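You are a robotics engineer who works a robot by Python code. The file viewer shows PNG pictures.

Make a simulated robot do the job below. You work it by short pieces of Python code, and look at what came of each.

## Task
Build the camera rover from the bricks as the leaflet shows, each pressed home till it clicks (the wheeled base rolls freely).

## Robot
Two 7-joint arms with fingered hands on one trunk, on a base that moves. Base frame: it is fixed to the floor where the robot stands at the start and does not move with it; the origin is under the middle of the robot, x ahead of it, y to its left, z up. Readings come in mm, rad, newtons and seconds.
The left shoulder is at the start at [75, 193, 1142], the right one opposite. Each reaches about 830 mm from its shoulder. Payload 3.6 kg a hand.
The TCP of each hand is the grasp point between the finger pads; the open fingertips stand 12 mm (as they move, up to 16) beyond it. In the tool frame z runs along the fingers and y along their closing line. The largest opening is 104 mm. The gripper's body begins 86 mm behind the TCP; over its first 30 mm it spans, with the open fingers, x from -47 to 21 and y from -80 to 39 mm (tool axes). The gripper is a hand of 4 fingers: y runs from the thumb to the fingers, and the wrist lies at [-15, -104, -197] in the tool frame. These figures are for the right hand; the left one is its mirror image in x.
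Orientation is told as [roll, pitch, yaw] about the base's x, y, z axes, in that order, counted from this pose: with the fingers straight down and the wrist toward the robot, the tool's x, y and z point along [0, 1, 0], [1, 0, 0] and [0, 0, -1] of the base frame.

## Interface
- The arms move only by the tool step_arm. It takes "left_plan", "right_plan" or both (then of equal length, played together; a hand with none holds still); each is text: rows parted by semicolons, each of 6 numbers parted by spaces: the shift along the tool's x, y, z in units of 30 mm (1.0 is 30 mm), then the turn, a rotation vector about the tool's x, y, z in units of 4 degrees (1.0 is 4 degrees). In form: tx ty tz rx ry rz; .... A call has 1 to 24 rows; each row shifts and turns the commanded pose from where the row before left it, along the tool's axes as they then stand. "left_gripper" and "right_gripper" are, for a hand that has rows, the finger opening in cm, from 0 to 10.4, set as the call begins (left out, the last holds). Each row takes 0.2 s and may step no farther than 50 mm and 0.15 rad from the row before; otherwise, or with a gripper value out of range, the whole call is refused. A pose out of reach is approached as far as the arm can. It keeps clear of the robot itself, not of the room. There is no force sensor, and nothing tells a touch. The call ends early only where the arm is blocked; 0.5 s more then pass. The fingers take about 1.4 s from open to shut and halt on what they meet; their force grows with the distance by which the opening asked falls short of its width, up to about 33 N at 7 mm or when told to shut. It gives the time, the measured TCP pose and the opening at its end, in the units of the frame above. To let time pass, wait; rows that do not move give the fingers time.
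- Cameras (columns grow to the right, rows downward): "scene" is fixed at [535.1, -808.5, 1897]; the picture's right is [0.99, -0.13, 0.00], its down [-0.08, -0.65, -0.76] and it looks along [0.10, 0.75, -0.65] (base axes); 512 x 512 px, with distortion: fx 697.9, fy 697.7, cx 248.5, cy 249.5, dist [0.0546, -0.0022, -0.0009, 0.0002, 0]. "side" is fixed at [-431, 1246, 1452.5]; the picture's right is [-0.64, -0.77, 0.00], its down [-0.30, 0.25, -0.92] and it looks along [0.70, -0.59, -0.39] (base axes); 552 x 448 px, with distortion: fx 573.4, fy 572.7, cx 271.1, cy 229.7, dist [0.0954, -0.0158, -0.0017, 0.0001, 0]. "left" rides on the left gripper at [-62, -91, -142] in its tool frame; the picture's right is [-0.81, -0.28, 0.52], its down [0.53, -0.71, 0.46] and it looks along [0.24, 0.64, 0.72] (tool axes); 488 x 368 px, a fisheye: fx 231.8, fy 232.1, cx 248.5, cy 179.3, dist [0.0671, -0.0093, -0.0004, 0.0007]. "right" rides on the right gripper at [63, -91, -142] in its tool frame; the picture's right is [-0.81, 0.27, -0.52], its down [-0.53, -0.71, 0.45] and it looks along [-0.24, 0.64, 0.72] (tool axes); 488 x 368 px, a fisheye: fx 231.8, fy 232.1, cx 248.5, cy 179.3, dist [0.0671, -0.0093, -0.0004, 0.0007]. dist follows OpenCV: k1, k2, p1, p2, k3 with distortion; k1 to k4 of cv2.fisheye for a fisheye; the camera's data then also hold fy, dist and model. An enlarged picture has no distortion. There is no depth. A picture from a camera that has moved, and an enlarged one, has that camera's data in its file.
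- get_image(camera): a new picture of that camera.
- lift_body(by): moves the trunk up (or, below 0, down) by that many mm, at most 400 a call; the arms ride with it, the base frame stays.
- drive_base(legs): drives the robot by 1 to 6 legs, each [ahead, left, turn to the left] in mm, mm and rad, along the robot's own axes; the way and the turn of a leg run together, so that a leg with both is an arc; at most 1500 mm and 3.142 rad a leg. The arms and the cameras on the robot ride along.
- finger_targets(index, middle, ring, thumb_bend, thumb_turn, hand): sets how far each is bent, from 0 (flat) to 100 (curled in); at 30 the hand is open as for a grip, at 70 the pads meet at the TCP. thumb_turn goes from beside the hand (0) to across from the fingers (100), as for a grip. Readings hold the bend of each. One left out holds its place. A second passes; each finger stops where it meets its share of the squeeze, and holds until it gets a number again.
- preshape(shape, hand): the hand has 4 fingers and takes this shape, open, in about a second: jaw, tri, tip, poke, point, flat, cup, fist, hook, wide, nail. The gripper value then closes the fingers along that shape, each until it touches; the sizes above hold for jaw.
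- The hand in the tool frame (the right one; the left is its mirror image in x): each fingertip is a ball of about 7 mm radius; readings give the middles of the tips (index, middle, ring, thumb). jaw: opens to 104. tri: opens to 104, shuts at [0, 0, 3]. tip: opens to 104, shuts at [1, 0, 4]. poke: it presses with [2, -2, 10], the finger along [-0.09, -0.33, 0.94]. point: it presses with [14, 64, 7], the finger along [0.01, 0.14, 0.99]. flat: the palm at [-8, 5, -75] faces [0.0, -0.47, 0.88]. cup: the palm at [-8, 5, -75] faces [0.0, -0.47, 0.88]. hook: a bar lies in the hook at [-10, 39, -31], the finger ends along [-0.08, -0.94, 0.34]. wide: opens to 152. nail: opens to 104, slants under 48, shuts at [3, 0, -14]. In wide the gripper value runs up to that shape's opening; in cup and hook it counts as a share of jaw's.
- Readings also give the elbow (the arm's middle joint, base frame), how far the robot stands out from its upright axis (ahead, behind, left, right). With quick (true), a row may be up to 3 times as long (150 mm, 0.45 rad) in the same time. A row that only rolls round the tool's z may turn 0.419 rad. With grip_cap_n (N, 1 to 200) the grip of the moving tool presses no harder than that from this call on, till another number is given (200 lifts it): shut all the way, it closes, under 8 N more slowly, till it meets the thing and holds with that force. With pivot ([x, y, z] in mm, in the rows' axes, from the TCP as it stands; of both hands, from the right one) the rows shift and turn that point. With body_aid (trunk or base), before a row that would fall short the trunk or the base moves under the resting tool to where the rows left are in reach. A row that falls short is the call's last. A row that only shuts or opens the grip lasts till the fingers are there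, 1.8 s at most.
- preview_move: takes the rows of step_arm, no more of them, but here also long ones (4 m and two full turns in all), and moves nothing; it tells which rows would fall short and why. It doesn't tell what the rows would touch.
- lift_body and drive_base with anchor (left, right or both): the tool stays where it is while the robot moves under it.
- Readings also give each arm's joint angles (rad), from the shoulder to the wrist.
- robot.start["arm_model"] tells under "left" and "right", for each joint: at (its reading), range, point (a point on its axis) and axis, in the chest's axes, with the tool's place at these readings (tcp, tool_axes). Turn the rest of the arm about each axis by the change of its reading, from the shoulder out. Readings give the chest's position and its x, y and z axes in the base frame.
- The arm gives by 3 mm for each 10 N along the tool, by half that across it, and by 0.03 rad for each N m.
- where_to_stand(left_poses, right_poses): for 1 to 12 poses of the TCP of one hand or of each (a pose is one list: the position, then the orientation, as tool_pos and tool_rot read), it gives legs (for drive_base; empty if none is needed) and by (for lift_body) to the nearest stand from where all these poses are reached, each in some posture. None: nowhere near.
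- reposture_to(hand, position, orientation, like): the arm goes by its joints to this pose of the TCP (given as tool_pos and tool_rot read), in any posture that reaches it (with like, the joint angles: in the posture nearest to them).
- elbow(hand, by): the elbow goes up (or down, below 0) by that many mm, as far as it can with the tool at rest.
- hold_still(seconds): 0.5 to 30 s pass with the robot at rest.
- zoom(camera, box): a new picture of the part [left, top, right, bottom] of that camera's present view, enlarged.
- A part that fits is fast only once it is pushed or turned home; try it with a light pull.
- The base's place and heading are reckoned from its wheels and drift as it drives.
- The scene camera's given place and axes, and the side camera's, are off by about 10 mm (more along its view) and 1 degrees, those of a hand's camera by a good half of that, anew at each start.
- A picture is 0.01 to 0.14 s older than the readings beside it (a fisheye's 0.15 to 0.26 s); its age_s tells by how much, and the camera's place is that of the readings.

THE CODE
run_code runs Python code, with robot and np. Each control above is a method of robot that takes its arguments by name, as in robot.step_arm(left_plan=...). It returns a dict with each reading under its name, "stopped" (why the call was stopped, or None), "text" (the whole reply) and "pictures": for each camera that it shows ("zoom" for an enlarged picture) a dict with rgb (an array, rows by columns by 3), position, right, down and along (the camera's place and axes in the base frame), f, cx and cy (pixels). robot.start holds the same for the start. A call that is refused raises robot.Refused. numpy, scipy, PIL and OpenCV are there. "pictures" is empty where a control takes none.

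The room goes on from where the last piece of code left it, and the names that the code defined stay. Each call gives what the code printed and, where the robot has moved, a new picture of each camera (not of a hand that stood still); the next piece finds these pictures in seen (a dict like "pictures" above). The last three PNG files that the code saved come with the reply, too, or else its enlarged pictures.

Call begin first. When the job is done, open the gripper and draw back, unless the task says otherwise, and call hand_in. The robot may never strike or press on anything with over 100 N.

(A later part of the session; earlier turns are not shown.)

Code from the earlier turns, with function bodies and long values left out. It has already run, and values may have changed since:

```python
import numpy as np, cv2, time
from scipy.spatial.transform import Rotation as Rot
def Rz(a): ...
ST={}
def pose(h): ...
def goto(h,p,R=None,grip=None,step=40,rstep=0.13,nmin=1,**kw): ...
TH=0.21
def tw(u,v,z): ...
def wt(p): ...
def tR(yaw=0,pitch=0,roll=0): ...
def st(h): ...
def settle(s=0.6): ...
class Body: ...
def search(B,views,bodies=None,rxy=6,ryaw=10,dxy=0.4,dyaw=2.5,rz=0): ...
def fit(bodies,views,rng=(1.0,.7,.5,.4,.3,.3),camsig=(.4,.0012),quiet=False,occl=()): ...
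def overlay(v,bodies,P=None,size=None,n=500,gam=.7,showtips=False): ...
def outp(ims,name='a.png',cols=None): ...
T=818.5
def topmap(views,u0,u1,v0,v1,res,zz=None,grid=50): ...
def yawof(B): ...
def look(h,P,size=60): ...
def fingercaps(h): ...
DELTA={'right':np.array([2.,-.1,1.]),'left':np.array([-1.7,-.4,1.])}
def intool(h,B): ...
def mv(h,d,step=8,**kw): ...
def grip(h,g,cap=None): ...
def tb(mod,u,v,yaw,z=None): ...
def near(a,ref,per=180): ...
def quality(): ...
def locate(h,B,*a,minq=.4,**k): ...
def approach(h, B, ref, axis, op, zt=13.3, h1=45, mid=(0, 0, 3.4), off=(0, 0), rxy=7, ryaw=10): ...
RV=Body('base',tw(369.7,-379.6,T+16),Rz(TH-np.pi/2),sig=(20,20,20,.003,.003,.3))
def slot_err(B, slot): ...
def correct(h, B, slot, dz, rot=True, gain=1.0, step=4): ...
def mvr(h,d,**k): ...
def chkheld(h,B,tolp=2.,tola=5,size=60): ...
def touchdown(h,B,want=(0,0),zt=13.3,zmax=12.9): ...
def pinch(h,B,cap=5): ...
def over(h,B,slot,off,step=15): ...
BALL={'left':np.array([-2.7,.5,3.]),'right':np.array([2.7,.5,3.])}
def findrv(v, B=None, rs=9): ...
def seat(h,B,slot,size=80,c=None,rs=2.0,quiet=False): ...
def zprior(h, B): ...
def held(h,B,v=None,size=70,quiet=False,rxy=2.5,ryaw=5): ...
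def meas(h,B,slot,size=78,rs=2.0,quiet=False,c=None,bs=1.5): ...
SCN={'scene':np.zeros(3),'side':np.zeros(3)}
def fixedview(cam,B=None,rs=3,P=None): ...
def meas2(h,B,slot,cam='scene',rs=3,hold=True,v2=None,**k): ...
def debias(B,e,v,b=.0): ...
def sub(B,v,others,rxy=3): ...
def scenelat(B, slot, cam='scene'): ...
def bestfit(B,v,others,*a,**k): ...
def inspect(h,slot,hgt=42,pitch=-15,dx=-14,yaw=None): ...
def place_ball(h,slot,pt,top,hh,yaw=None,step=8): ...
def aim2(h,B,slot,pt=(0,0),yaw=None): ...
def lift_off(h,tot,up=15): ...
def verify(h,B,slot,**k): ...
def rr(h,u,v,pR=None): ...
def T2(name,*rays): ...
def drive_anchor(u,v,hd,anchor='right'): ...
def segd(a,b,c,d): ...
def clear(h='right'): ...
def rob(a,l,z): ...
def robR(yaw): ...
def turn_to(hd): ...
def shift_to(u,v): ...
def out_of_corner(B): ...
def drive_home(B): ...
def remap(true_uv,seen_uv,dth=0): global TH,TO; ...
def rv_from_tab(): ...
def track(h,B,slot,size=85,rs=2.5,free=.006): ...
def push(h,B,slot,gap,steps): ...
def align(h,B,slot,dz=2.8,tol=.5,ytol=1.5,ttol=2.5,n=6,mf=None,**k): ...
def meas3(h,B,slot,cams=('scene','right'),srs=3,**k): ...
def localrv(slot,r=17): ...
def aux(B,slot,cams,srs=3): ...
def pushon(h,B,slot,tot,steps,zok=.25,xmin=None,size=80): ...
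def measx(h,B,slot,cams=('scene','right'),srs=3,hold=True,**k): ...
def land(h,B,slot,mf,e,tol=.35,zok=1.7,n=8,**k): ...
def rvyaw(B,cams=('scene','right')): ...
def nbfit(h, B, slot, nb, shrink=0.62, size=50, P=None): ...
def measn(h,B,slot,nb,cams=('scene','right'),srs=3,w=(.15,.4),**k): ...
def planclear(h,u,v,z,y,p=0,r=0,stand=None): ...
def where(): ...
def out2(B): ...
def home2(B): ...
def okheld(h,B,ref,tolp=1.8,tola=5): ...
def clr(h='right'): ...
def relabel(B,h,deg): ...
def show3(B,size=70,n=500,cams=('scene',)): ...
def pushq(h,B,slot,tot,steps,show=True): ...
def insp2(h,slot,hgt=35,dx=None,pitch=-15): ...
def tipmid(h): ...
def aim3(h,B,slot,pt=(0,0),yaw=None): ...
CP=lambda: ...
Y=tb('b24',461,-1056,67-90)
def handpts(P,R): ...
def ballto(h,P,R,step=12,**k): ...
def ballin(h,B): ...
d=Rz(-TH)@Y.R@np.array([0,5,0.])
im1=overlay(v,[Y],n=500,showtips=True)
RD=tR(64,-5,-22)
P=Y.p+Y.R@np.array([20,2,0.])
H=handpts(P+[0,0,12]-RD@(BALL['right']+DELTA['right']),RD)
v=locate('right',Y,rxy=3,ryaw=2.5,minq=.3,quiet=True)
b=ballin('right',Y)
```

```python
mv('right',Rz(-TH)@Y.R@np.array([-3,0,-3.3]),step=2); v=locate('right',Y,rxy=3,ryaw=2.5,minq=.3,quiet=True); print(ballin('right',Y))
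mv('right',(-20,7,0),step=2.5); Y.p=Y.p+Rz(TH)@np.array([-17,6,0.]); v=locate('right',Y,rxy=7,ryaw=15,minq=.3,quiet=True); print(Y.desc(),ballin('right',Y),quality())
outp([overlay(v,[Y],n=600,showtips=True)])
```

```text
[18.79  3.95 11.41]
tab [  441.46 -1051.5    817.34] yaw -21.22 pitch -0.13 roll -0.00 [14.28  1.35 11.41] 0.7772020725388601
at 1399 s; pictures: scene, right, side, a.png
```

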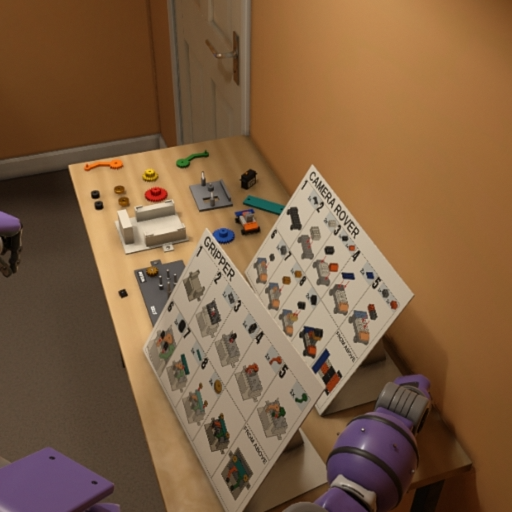

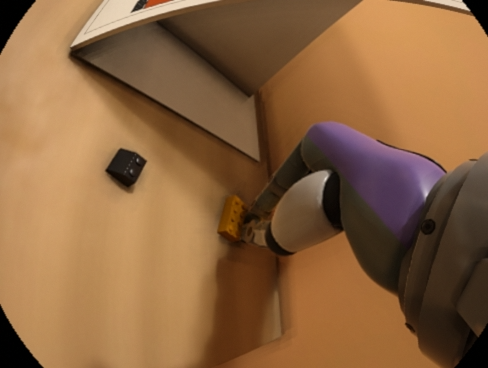

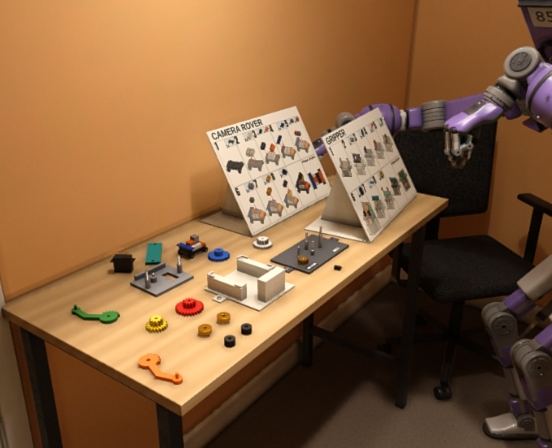

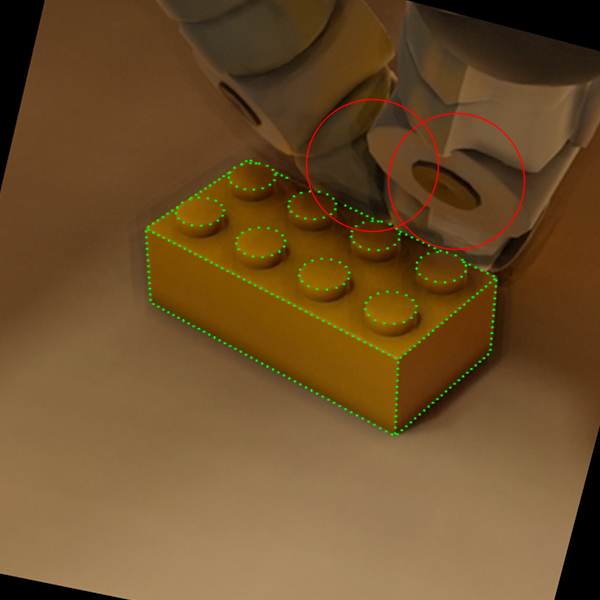

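```python
mv('right',(-28,0,0),step=2.5); Y.p=Y.p+Rz(TH)@np.array([-28,0,0.]); v=locate('right',Y,rxy=7,ryaw=15,minq=.3,quiet=True); print(Y.desc(),ballin('right',Y),quality())
mv('right',(3,-1,0)); mv('right',(0,0,35),step=7); clear()
yw=near(yawof(Y)+90,67); planclear('right',*wt(Y.p)[:2].round(),T+12,yw)
v=approach('right',Y,67,'y',43,h1=45,rxy=4,ryaw=5); clear(); st('right'); H=handpts(*pose('right')); print(H[:,0].max(),H[:,1].max())
outp([overlay(v,[Y],n=600,showtips=True)])
```

```text
tab [  414.95 -1047.92   816.54] yaw -20.57 pitch -0.12 roll -0.01 [13.97 -2.55 12.11] 0.8123324396782842
  clear: upper 215 fore 99 wrist-hand 107 cam 124 | elbow [  105. -1328.  1047.] wrist [  324. -1138.  1048.]
(np.float64(415.0), np.float64(-1048.0), 830.5, np.float64(69.43019776160699), 0, 0) None err 0.0 q4 0.52 marg 0.49 upper 133 fore 91 hand 116 cam 136 elb [  118. -1240.  1057.] wr [  392. -1151.  1028.]
 fit: ['r/0: 334 of 374']
tab [  413.28 -1048.35   817.4 ] yaw -20.72 pitch -0.10 roll 0.05
 fit: ['r/0: 330 of 383']
tab [  412.91 -1046.8    817.24] yaw -20.80 pitch -0.14 roll 0.06 [ 0.81  0.63 24.16]
  clear: upper 136 fore 93 wrist-hand 113 cam 140 | elbow [  120. -1243.  1062.] wrist [  394. -1151.  1041.]
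right tab [  415.44 -1048.23   842.4 ] ypr [69.5   0.17  0.11] open 41.5 elb [  117.99 -1245.53  1063.5 ] q [1.693, 0.719, -0.799, 0.545, 1.497, -1.127, -0.923]
475.59994787003893 -997.3976410137723
at 1410 s; pictures: scene, right, side, a.png
```

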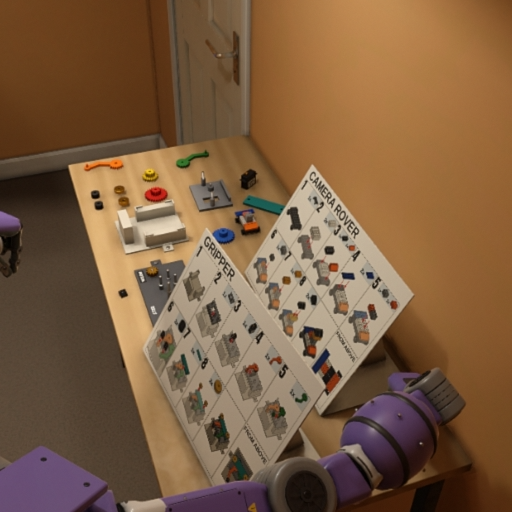

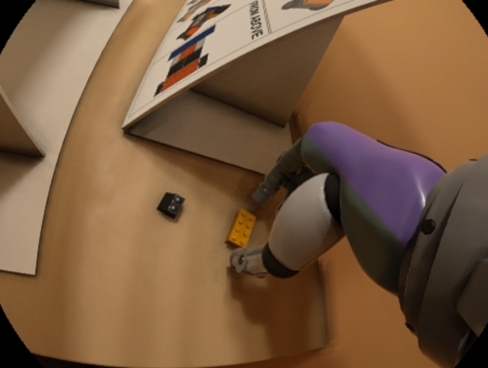

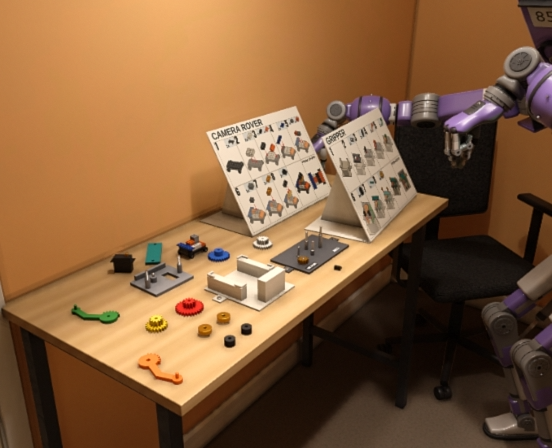

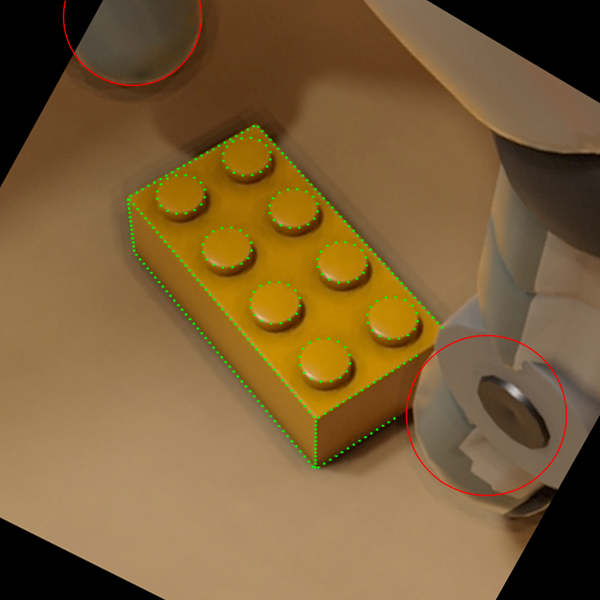

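```python
v=touchdown('right',Y,(0,0),zt=14.3,zmax=13.4); print(ST['right_fingertips']); clear()
im1=overlay(v,[Y],n=500,showtips=True)
v=pinch('right',Y); mv('right',(0,0,8),step=3); v=chkheld('right',Y); Y.ref=intool('right',Y); settle(1.5); v=chkheld('right',Y,1.); print(ST['right_fingertips'])
outp([im1,overlay(v,[Y],n=500,showtips=True)])
```

```text
intool [-0.08 -0.93 16.46]
 intool [ 0.33  0.28 13.89]
 down [ 0.32 -0.02 13.19]
[[-0.4, 27.9, 3.9], [-7.8, -2.5, -47.0], [-24.9, -7.0, -54.8], [0.9, -29.3, 2.9]]
  clear: upper 133 fore 92 wrist-hand 116 cam 138 | elbow [  119. -1240.  1057.] wrist [  392. -1151.  1029.]
 opening 27.8 tips [-0.1, 21.0, 4.1] [-0.2, -21.8, 2.8]
 held tab [  413.34 -1046.79   819.07] yaw -21.02 pitch -0.46 roll 0.29 [ 0.2   1.11 13.34] lat 0.9 27.8 q 0.88
 held tab [  412.82 -1045.32   822.14] yaw -21.10 pitch -0.54 roll 0.19 [ 0.17  1.06 13.36] lat 0.1 27.6 q 0.87
 held tab [  413.19 -1047.12   830.78] yaw -19.41 pitch -0.98 roll -0.19 [-0.43  1.06 13.32] lat 0.6 28.2 q 0.85
 held tab [  412.47 -1046.72   830.73] yaw -21.50 pitch -0.61 roll 0.23 [ 0.27  1.1  13.37] lat 0.7 27.6 q 0.85
[[-0.1, 21.0, 4.1], [-8.1, -3.7, -56.4], [-25.3, -5.1, -63.8], [1.0, -22.2, 3.2]]
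at 1420 s; pictures: scene, right, side, a.png
```

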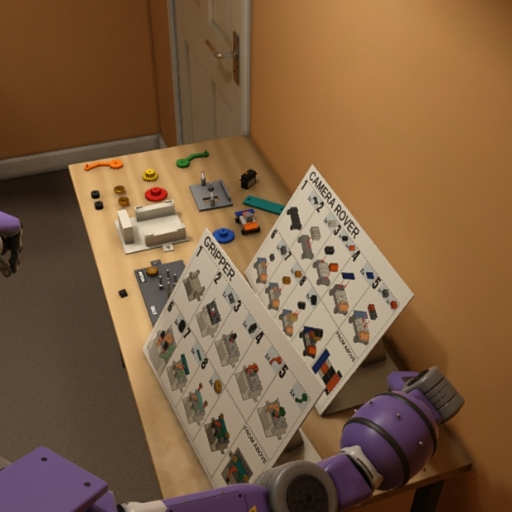

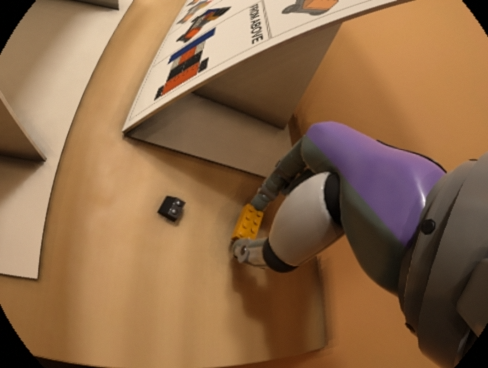

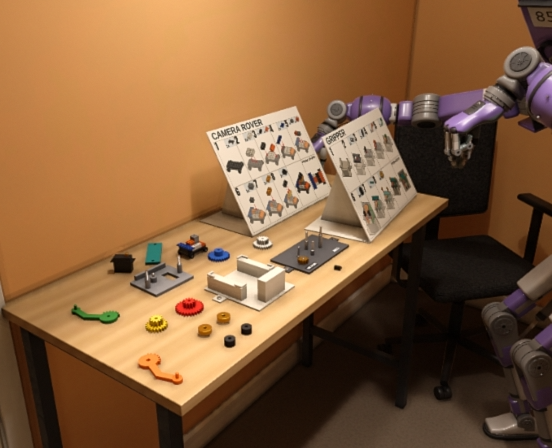

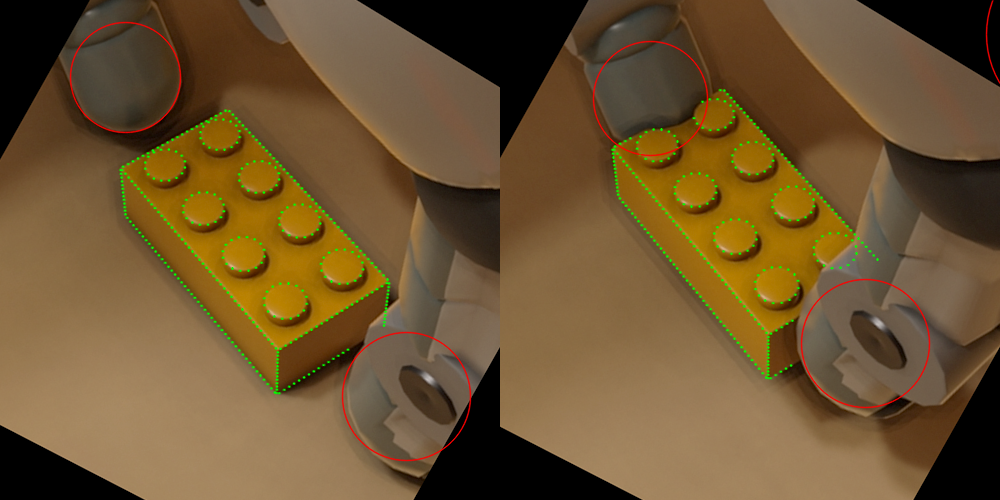

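```python
S1=tb('s22',352,-1039,168)
try:
    v=locate('right',S1,rxy=6,ryaw=10,minq=.25); print(S1.desc(),quality()); outp([overlay(v,[S1],n=600,gam=.45),v.virt(S1.p+[0,0,4],35,600,.4).rgb])
except Exception as ex: print(ex)
goto('right',tw(400,-1085,855),tR(70),step=12); clear()
out2(Y)
```

```text
fit: ['r/0: 155 of 206']
tab [  351.38 -1038.6    817.17] yaw 161.06 pitch -0.03 roll 0.02 0.7524271844660194
  clear: upper 194 fore 136 wrist-hand 128 cam 128 | elbow [  113. -1305.  1056.] wrist [  377. -1188.  1053.]
  clear: upper 217 fore 169 wrist-hand 153 cam 144 | elbow [  115. -1324.  1084.] wrist [  390. -1239.  1117.]
 held tab [  382.07 -1129.95   904.82] yaw -4.36 pitch -0.79 roll 0.24 [-0.61  1.51 14.  ] lat 0.1 27.8 q 0.85
  clear: upper 288 fore 277 wrist-hand 149 cam 277 | elbow [  102. -1377.  1165.] wrist [  297. -1305.  1367.]
 held tab [  145.95 -1053.71  1153.54] yaw -34.30 pitch -0.07 roll 1.91 [-0.98  2.42 15.26] lat 0.3 26.4 q 0.72
  clear: upper 264 fore 241 wrist-hand 97 cam 280 | elbow [  112. -1355.  1163.] wrist [   98. -1151.  1368.]
right tab [  145.43 -1056.17  1169.8 ] ypr [55.    0.   -0.11] open 26.4 elb [  111.2  -1355.32  1163.6 ] q [2.053, 1.101, -0.698, 2.014, 1.529, -1.812, 0.578]
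at 1431 s; pictures: scene, right, side, a.png
```

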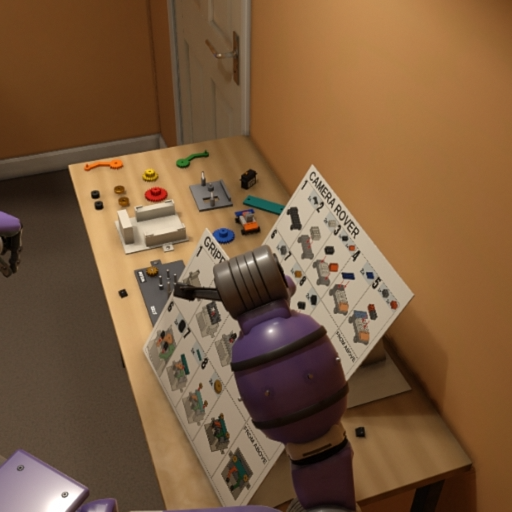

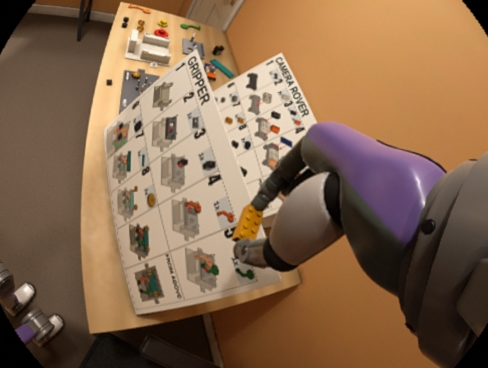

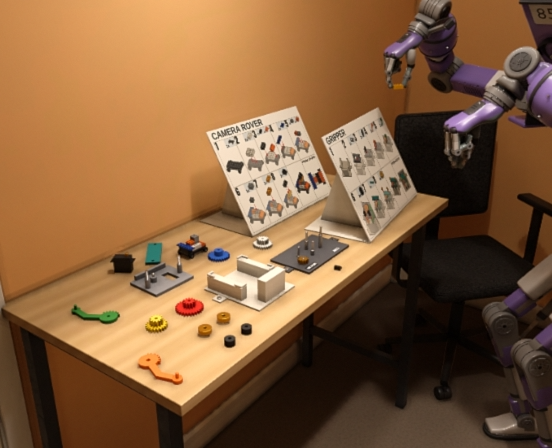

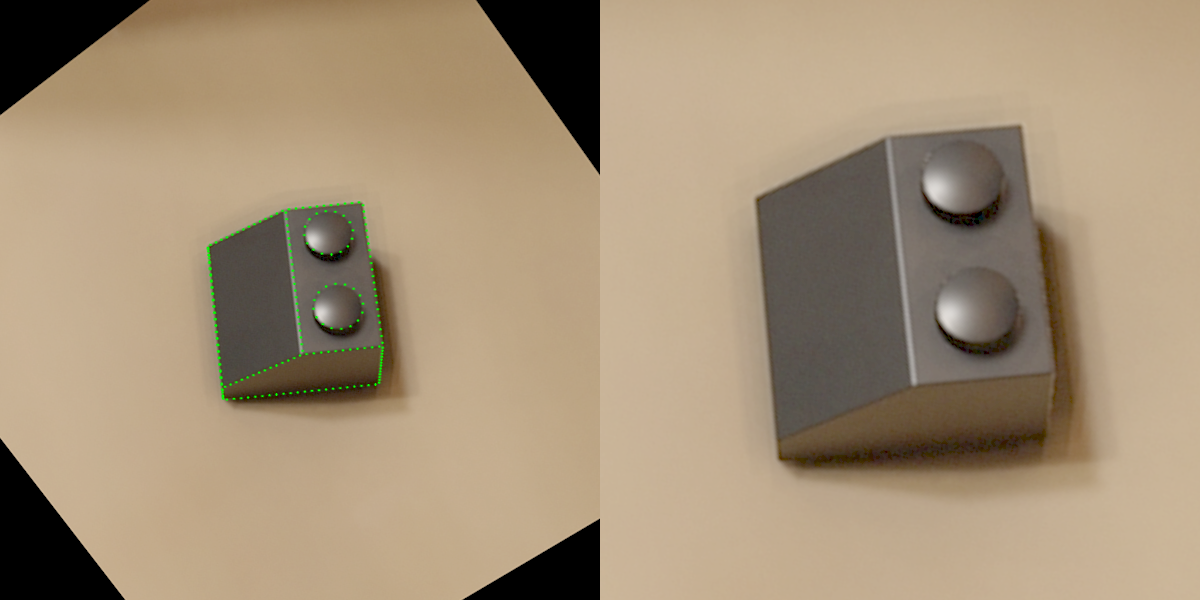

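```python
shift_to(-440,-1030); shift_to(-440,-230); settle(); chkheld('right',Y); turn_to(0); shift_to(-235,-205); settle(); chkheld('right',Y); st('right')
vs=[look('right',tw(300,-330,T),300),look('right',tw(400,-400,T),200)]
outp([topmap(vs,180,540,-560,-160,.5)])
```

```text
robot [ -436. -1036.     0.] 39.8
robot [-452. -216.    0.] 39.4
 held tab [  62.82 -121.93 1154.39] yaw -35.65 pitch -1.49 roll 0.53 [-0.5   1.75 13.81] lat 0.4 27.1 q 0.76
robot [-236. -203.    0.] -0.3
 held tab [ 216.2  -457.45 1154.24] yaw -74.73 pitch -0.84 roll -0.21 [-0.8   1.91 14.06] lat 0.4 28.0 q 0.86
right tab [ 214.7  -459.04 1169.3 ] ypr [14.95 -0.17 -0.17] open 28.0 elb [  -5.78 -664.11 1163.  ] q [2.053, 1.101, -0.698, 2.014, 1.529, -1.812, 0.578]
at 1445 s; pictures: scene, right, left, side, a.png
```

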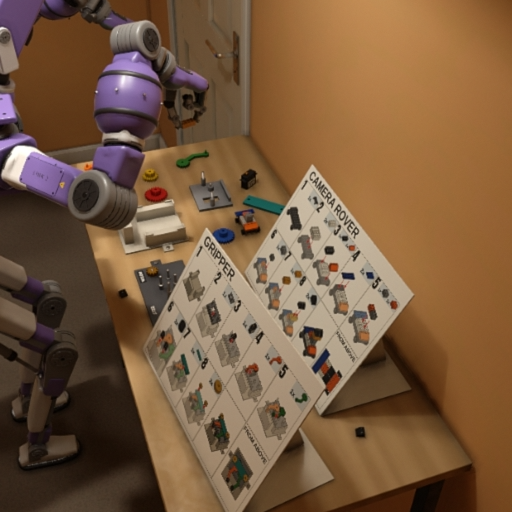

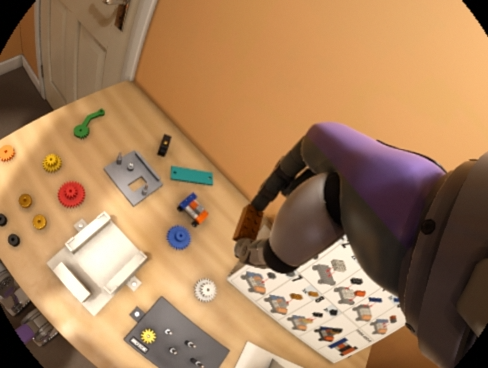

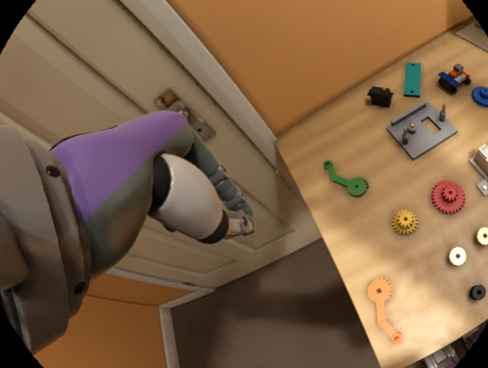

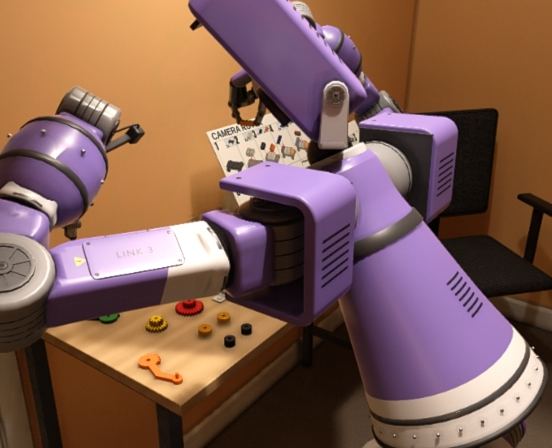

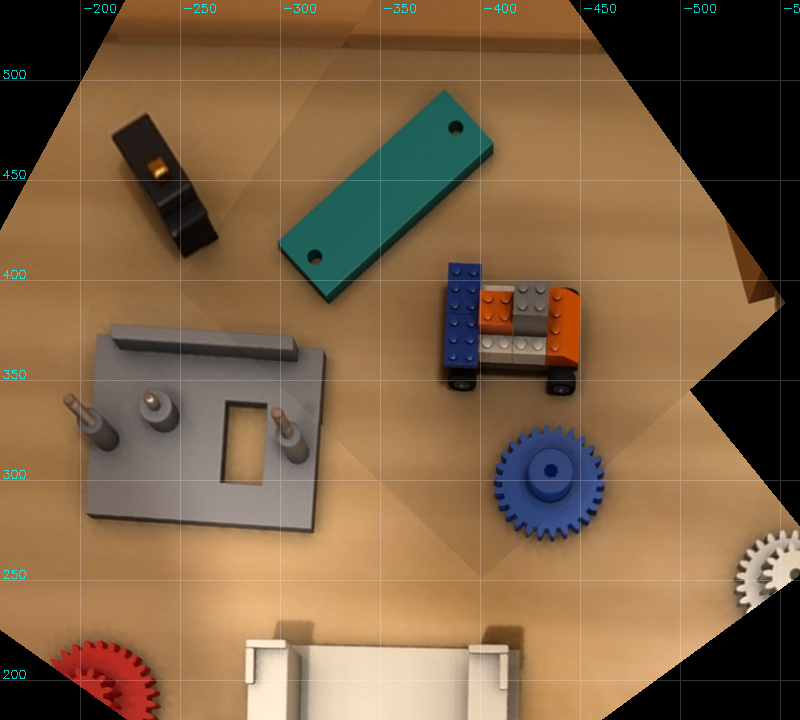

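```python
remap((272,-302),(273,-316),-1.2); rv_from_tab(); where()
goto('right',tw(310,-420,1020),tR(5),step=20); settle(.5); chkheld('right',Y); clr()
v=look('right',RV.p+[0,0,12],130); q=findrv(v,None,12); print(q,wt(RV.p),yawof(RV))
assert q>.65
SL=(8,0,28.8)
over('right',Y,SL,(0,0,45),step=18); over('right',Y,SL,(0,0,15),step=10); clr(); st('right')
CP=lambda: RV.p+RV.R@np.array([-4,0,22]); kw=dict(cams=('scene',),size=95,c=CP())
e=meas('right',Y,SL,size=95,c=CP(),rs=4); e=meas3('right',Y,SL,srs=22,**kw); e=meas3('right',Y,SL,**kw); show3(Y,n=600,size=85)
```

```text
frame [254.11 828.18   0.  ] 0.16113078094415875
robot [-239. -200.    0.] 0.9
 held tab [ 311.61 -416.5  1007.8 ] yaw -84.73 pitch -0.46 roll -0.42 [-0.86  2.04 14.19] lat 0.4 28.0 q 0.84
  clear: upper 145 fore 145 hand 164 cam 310 | elbow [  29. -635. 1099.] wrist [ 207. -442. 1219.]
0.7298553719008265 [ 366.36 -400.39  835.97] -91.52903824878754
  clear: upper 139 fore 139 hand 150 cam 253 | elbow [  41. -608. 1047.] wrist [ 257. -421. 1092.]
right tab [ 363.31 -409.47  895.8 ] ypr [-1.78 -0.69  0.4 ] open 28.1 elb [  42.22 -610.97 1046.9 ] q [1.56, 0.867, -1.023, 1.785, 0.78, -1.314, 0.862]
err [-1.11 -1.67 17.32] rpy [ 0.5  0.4 -0.6] z* [ 0.05 -0.03 14.63] q 0.80 0.88 RV [ 366.8 -401.   834.9] -91.5 intool [-0.4  1.5 13.8] 28.1
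ERR [-1.13 -1.72 17.4 ] rpy [ 0.4  0.4 -0.6] z* [ 0.06 -0.04 14.63] mono [-1.1 -1.7 17.4]  | scene [-0.38 -0.77 15.58] miss 0.21 q 0.24 0.37 in [-0.4  1.4 13.7]
ERR [-1.12 -1.72 17.43] rpy [ 0.4  0.4 -0.6] z* [ 0.06 -0.04 14.66] mono [-1.1 -1.7 17.4]  | scene [-1.6  -2.34 18.58] miss 0.11 q 0.34 0.42 in [-0.4  1.4 13.7]
at 1452 s; pictures: scene, right, side, a.png
```

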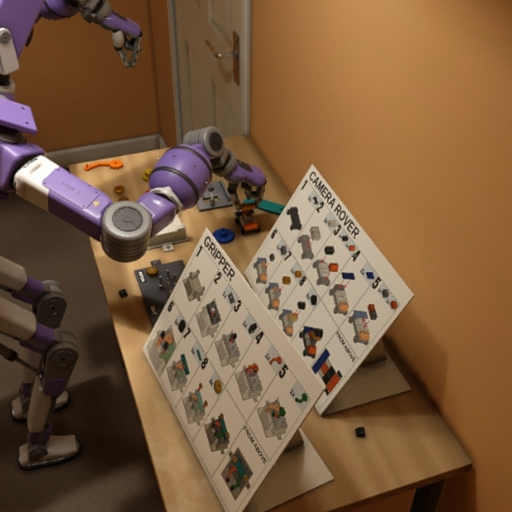

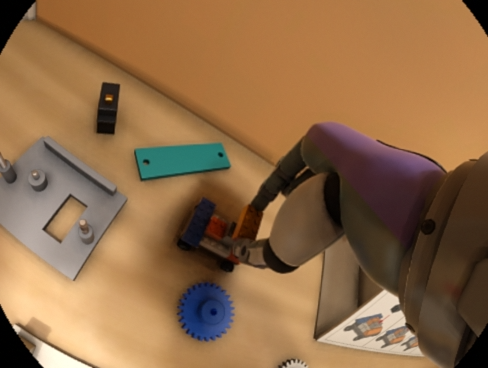

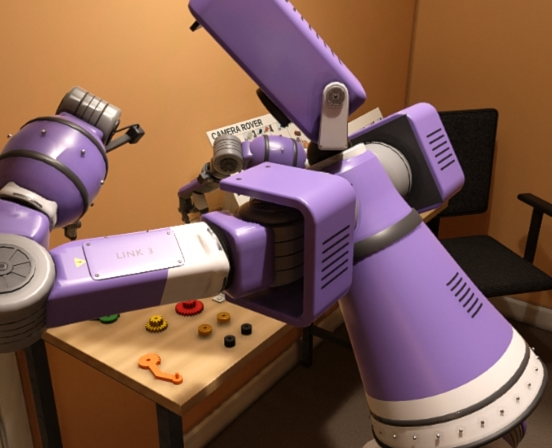

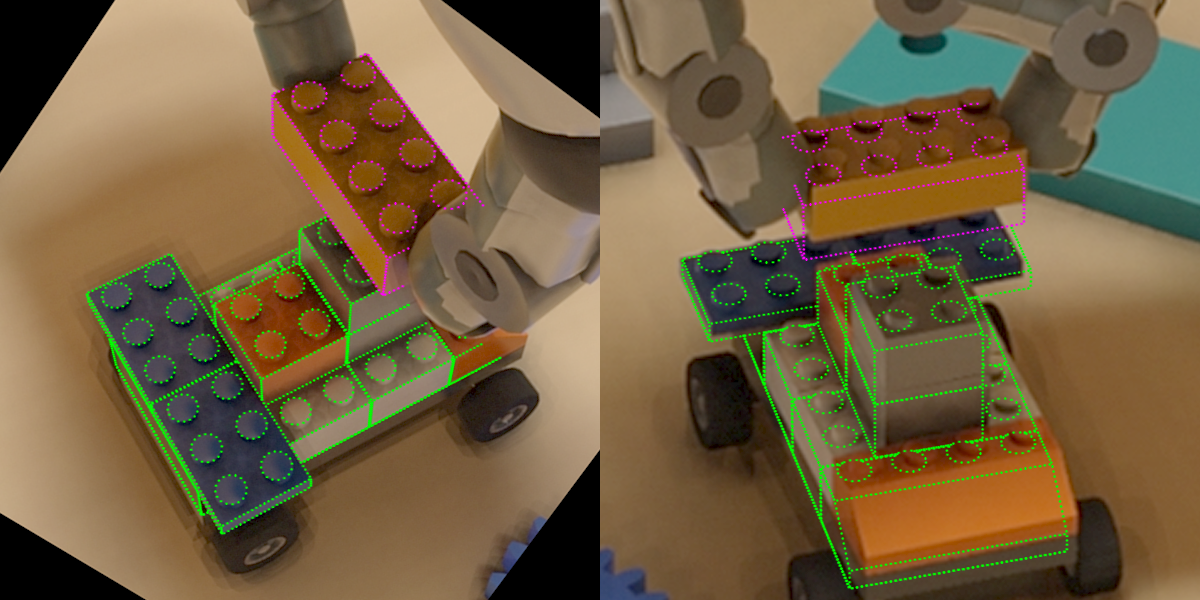

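```python
src='''
SCNR={k:np.eye(3) for k in SCN}
def rawfixed(cam,P,size=110):
    v=look(cam,P-SCN[cam],size); v.pos=P+SCNR[cam]@(v.pos+SCN[cam]-P); v.C=SCNR[cam]@v.C; v.P=P; v.size=90; return v
def fixedview(cam,B=None,rs=3,P=None):
    P=RV.p+[0,0,12] if P is None else P
    v=rawfixed(cam,P,105)
    parts=RV.parts+([(B.parts[0][0],RV.R.T@(B.p-RV.p))] if B is not None else [])
    X=Body(parts,RV.p,RV.R,(20,20,.001,.001,.001,.001)); search(X,[v],rxy=rs,ryaw=0,dxy=.5); fit([X],[v],rng=(1.2,.8,.6),quiet=True)
    d=RV.p-X.p; SCN[cam]=SCN[cam]+d; v.pos=v.pos+d; del v.c0; v.sig=(1e-3,1e-6); v.q=quality(); return v
def calfixed(cam='scene',rs=10,occl=()):
    P=RV.p+[0,0,12]
    for it in range(2):
        v=rawfixed(cam,P,125); v.caps=fingercaps('left')+fingercaps('right')
        X=Body(RV.parts,RV.p,RV.R,(20,20,.001,.03,.03,.1)); search(X,[v],[X]+list(occl),rxy=rs,ryaw=5,dyaw=2.5,dxy=.5); fit([X],[v],rng=(1.6,1.2,.8,.6,.5,.5),quiet=True,occl=occl)
        dR=RV.R@X.R.T; c=X.p+X.R@RV.R.T@(P-RV.p); SCN[cam]=SCN[cam]+(P-c); SCNR[cam]=dR@SCNR[cam]; rs=2
        print(' cal',cam,'q %.2f'%quality(),np.degrees(Rot.from_matrix(SCNR[cam]).as_rotvec()).round(2),SCN[cam].round(1))
'''
open('lib44.py','w').write(src); exec(src)
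calfixed('scene',8,[Y])
e=meas3('right',Y,SL,**kw); show3(Y,n=600,size=85)
```

```text
cal scene q 0.77 [ 1.21 -0.32 -2.81] [-25.1 -26.3   0.7]
 cal scene q 0.77 [ 1.27 -0.34 -2.83] [-25.  -26.5   0.7]
ERR [-1.43 -2.15 18.08] rpy [ 0.4  0.4 -0.6] z* [ 0.04 -0.03 14.66] mono [-1.1 -1.7 17.4]  | scene [-1.43 -2.22 18.08] miss 0.22 q 0.77 0.76 in [-0.4  1.4 13.8]
at 1452 s; pictures: a.png
```

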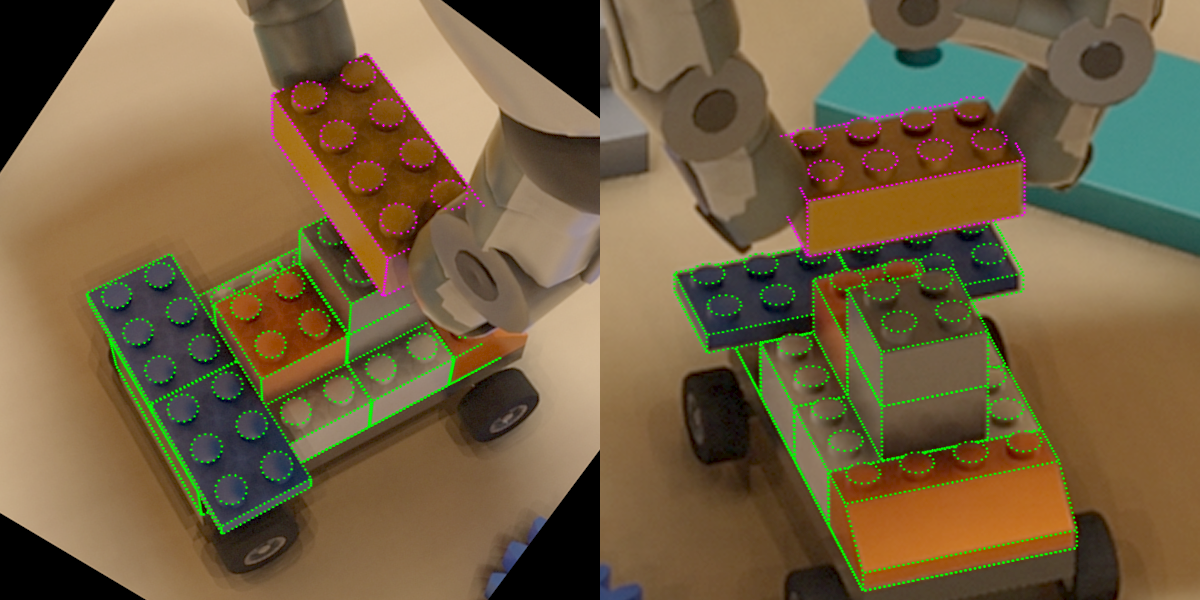

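```python
correct('right',Y,SL,5.0); e=meas3('right',Y,SL,**kw)
ok=align('right',Y,SL,dz=2.8,tol=.6,ytol=1.3,ttol=1.5,n=3,mf=meas3,**kw); e=slot_err(Y,SL); print(ok)
if abs(e[3:]).max()<2:
    ok,e=land('right',Y,SL,meas3,e,n=4,tol=.35,zok=1.6,**kw); print(ok)
show3(Y,n=600,size=85)
```

```text
ERR [-0.43 -0.28  5.21] rpy [ 0.1  0.  -0.5] z* [-0.19  0.14  4.67] mono [-0.1  0.2  4.5]  | scene [-0.43 -0.4   5.19] miss 0.43 q 0.78 0.76 in [-0.4  1.6 13.9]
ERR [-0.23 -0.21  2.7 ] rpy [ 0.2 -0.  -0.4] z* [-0.11  0.08  2.45] mono [0.2 0.5 1.8]  | scene [-0.23 -0.36  2.67] miss 0.56 q 0.78 0.76 in [-0.5  1.7 14.2]
True
ERR [0.05 0.73 1.69] rpy [ 0.1 -0.2 -0.4] z* [-0.36  0.26  2.64] mono [0.4 1.3 0.9]  | scene [0.05 0.6  1.66] miss 0.46 q 0.76 0.77 in [-0.5  1.5 13.9]
ERR [ 0.75 -0.54  2.61] rpy [-0.1  0.  -0.5] z* [ 0.7  -0.51  2.75] mono [ 0.8 -0.3  2.4]  | scene [ 0.75 -0.66  2.56] miss 0.46 q 0.76 0.76 in [-0.2  1.2 13.5]
ERR [ 0.27 -0.05  1.61] rpy [ 0.9 -0.5  1.3] z* [ 0.15 -0.11  1.91] mono [0.5 0.4 1. ]  | scene [ 0.27 -0.18  1.58] miss 0.48 q 0.76 0.71 in [-0.8  1.5 14. ]
ERR [-0.07  0.01  1.82] rpy [ 0.4 -0.1 -1.3] z* [-0.1   0.07  1.9 ] mono [0.4 0.7 0.9]  | scene [-0.07 -0.13  1.79] miss 0.50 q 0.77 0.71 in [-0.3  1.7 14. ]
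False
at 1460 s; pictures: scene, right, side, a.png
```

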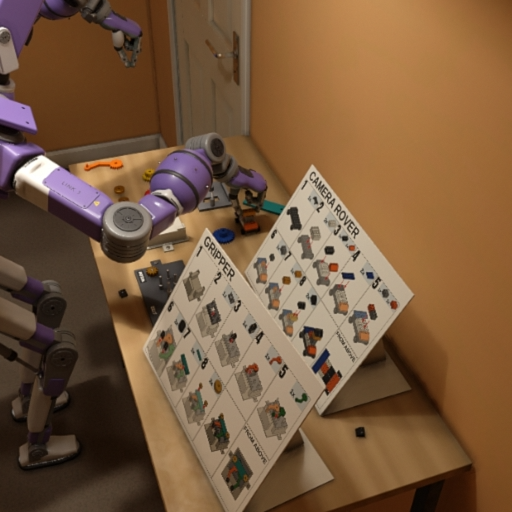

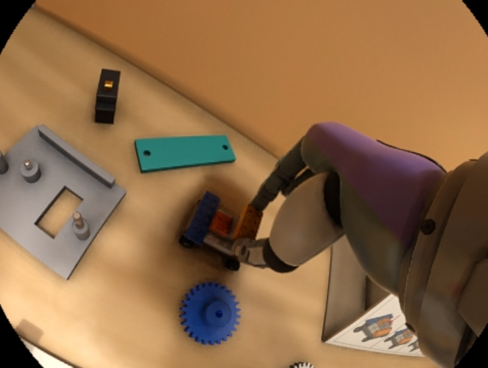

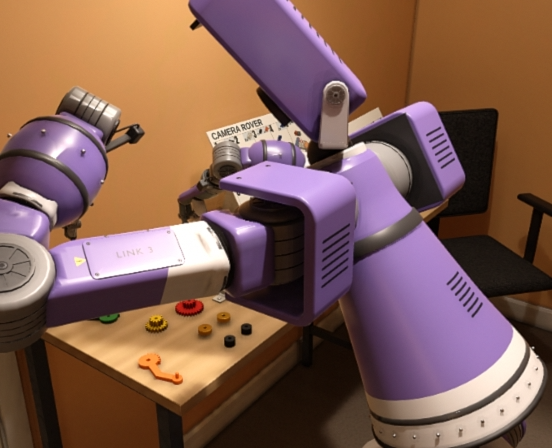

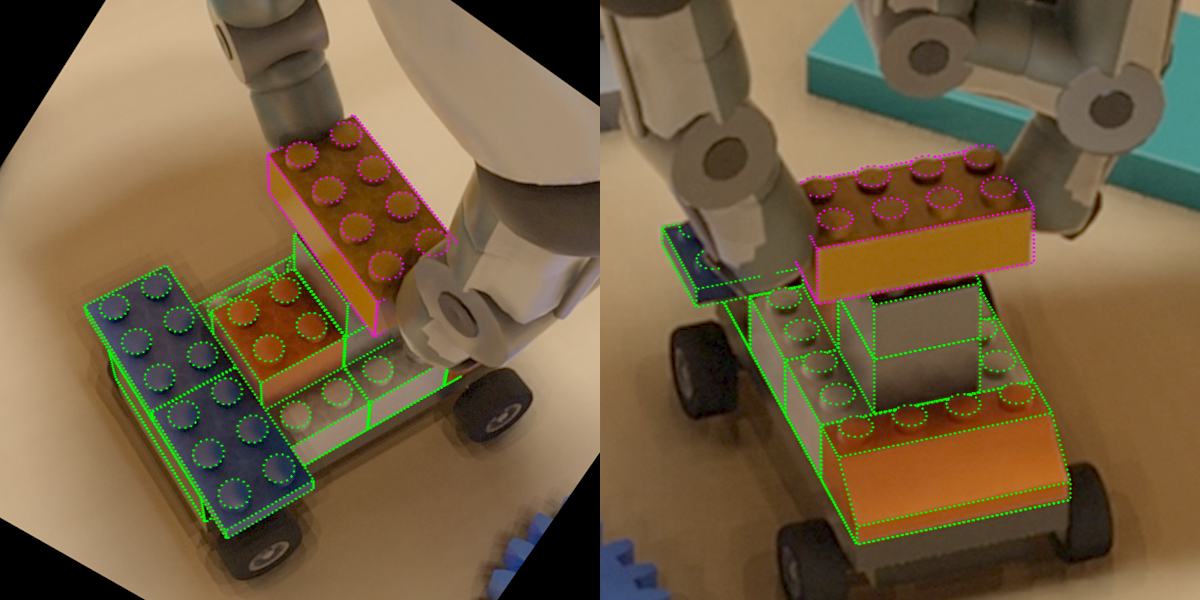

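```python
mvr('right',(0,0,-1.0)); e=meas3('right',Y,SL,**kw); show3(Y,n=600,size=85)
```

```text
ERR [0.3  0.13 1.1 ] rpy [0.9 0.6 0.2] z* [ 0.09 -0.06  1.63] mono [0.6 0.7 0.4]  | scene [ 0.31 -0.01  1.06] miss 0.54 q 0.80 0.77 in [-0.4  1.4 13.5]
at 1461 s; pictures: scene, side, a.png
```

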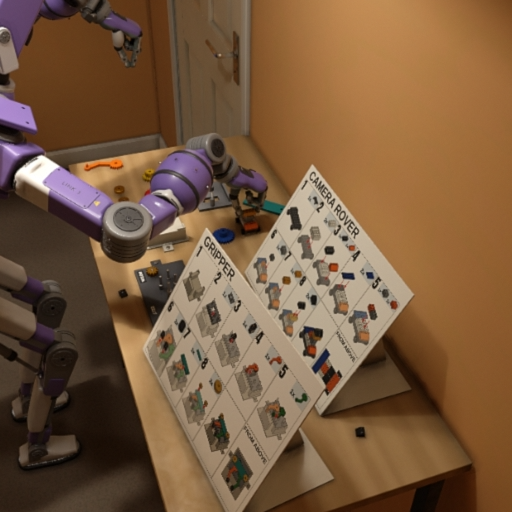

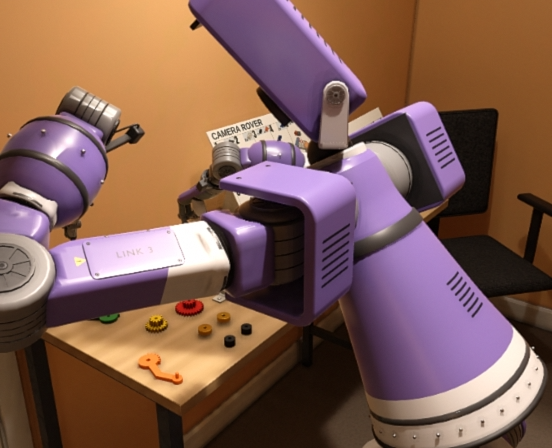

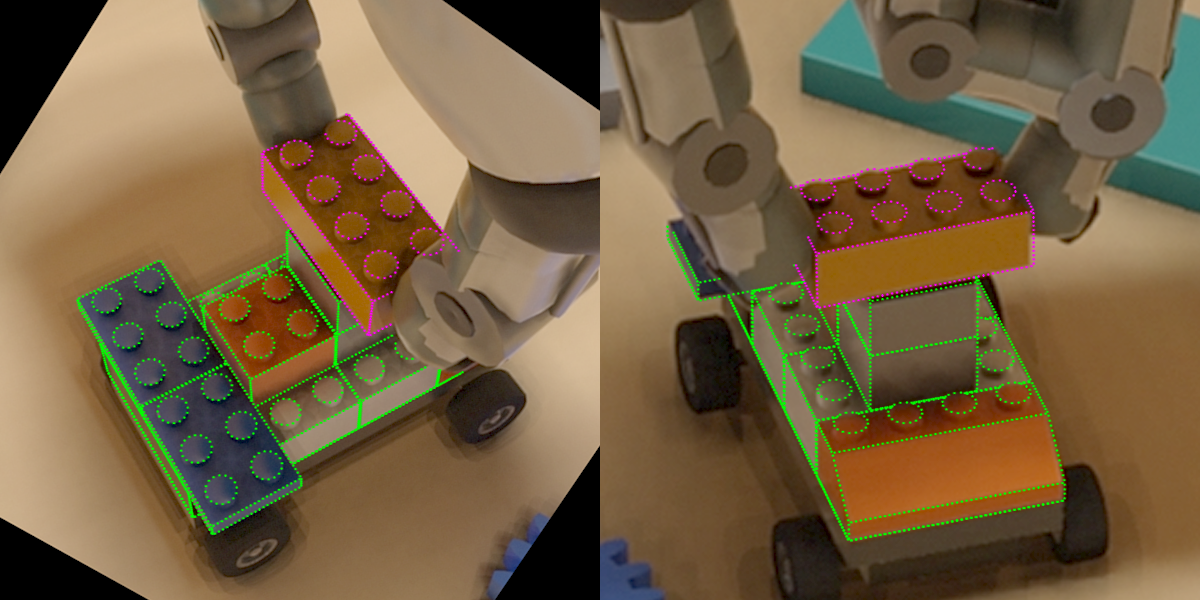

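```python
grip('right',42); mv('right',(0,0,10),step=2.5); mv('right',(0,0,20),step=8)
z,e,qs=seat('right',Y,SL,size=95,c=CP(),rs=4); x,txt=aux(Y,SL,('scene',)); print(x,txt); im0=overlay(LV,[RV,Y],n=500,gam=.55)
assert abs(z[:2]).max()<.4 and z[2]<2.0
grip('right',0,5); gap=aim3('right',Y,SL,(0,.5))
P=RV.p+RV.R@(np.array(SL)+[0,0,8])-SCN['scene']; outp([im0,overlay(LV,[RV,Y],n=500,gam=.55),look('scene',P,70).virt(P,55,500,.55).rgb])
```

```text
opening 41.6 tips [0.0, 28.7, 4.4] [0.3, -29.1, 3.3]
z* [ 0.15 -0.1   1.53] rpy [0.6 0.9 0.1] q 0.81 0.92 RV [ 368.5 -400.3  833.3] -92.5 intool [ 0.   1.  43.2]
[0.32 0.05 1.02]  | scene [ 0.32 -0.07  0.99] miss 0.43 q 0.83 0.71
 opening 0.0 tips [1.1, 2.1, 3.5] [0.2, -7.5, 3.7]
ball [ 0.22  3.4  12.86] q 0.82
pair [ 0.2  0.1 24. ] [2.0, 2.8, 4.2] [-0.5, -9.4, 3.8]
at 1474 s; pictures: scene, right, side, a.png
```

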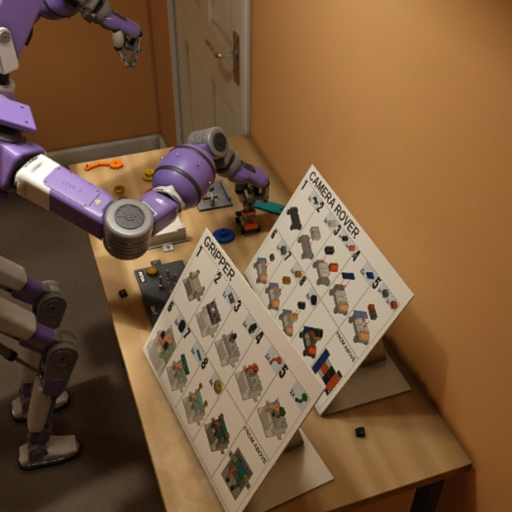

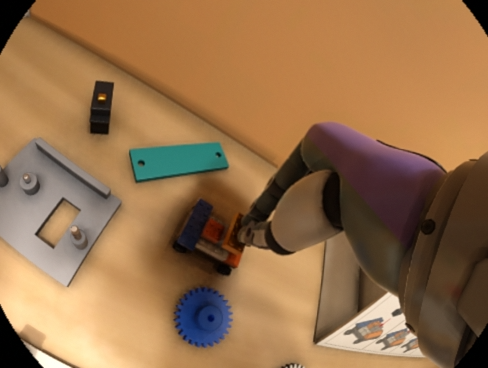

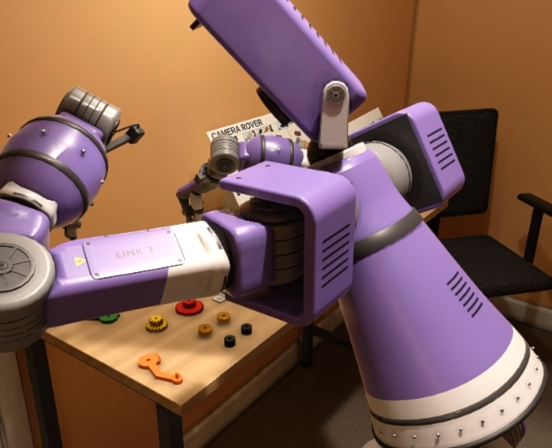

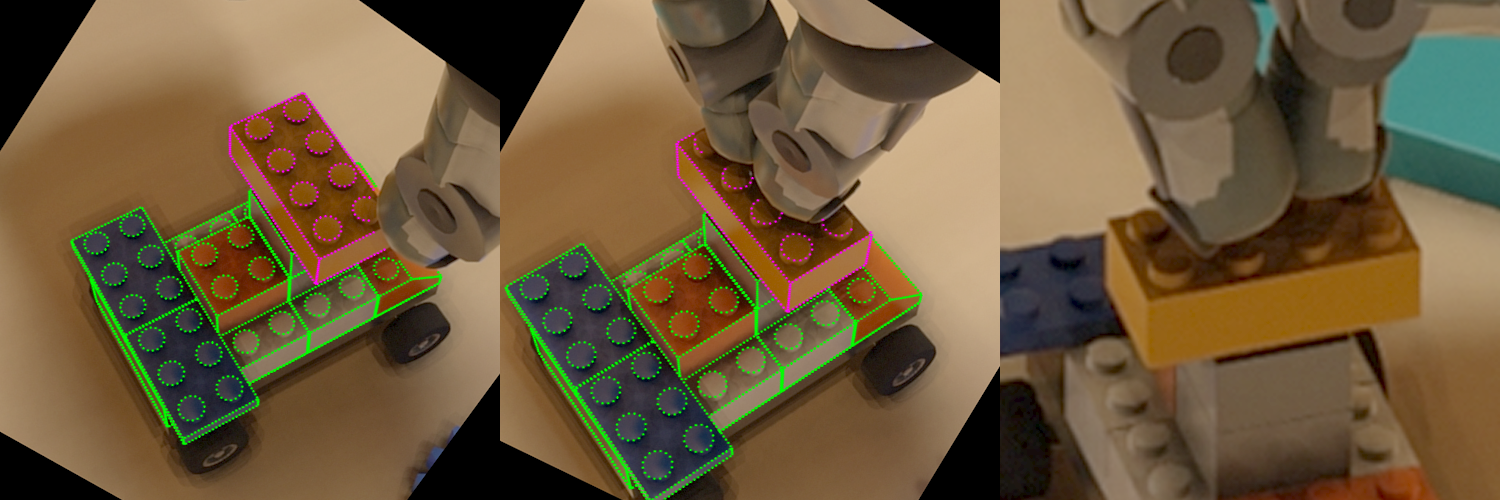

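```python
mvr('right',(0,.6,0)); mv('right',(0,0,-gap),step=2)
tot=0
for d in(1.5,2,2.5):
    tot=pushq('right',Y,SL,tot,[d],show=False); z,e,qs=seat('right',Y,SL,size=95,c=CP())
    if abs(e[3])>3.5: break
P=RV.p+RV.R@(np.array(SL)+[0,0,8])-SCN['scene']; outp([overlay(LV,[RV,Y],n=500,gam=.55),look('scene',P,70).virt(P,55,500,.55).rgb])
```

```text
1.5 ball [ 0.3  3.3 21.4] q 0.81 tilt 0.2 [2.0, 2.8, 4.2] [-0.5, -9.4, 3.8]
z* [ 0.24 -0.18  1.37] rpy [-0.1  0.4 -0.2] q 0.82 0.89 RV [ 367.9 -398.2  834.5] -92.4 intool [ 0.9 -3.3 23.1]
3.5 ball [ 0.2  3.  21.4] q 0.81 tilt 0.4 [2.0, 2.8, 4.2] [-0.5, -9.4, 3.8]
z* [ 0.22 -0.16  1.31] rpy [ 0.  -0.5 -0.1] q 0.81 0.87 RV [ 367.4 -400.2  834.6] -92.4 intool [ 0.7 -3.3 23.1]
6.0 ball [-0.4  3.2 20.6] q 0.76 tilt 0.5 [2.0, 2.8, 4.2] [-1.3, -8.1, 3.8]
z* [ 0.22 -0.16  0.93] rpy [ 0.5 -4.1 -0.1] q 0.80 0.86 RV [ 367.3 -401.   833.8] -92.4 intool [-0.1 -3.3 22.8]
at 1482 s; pictures: scene, right, side, a.png
```

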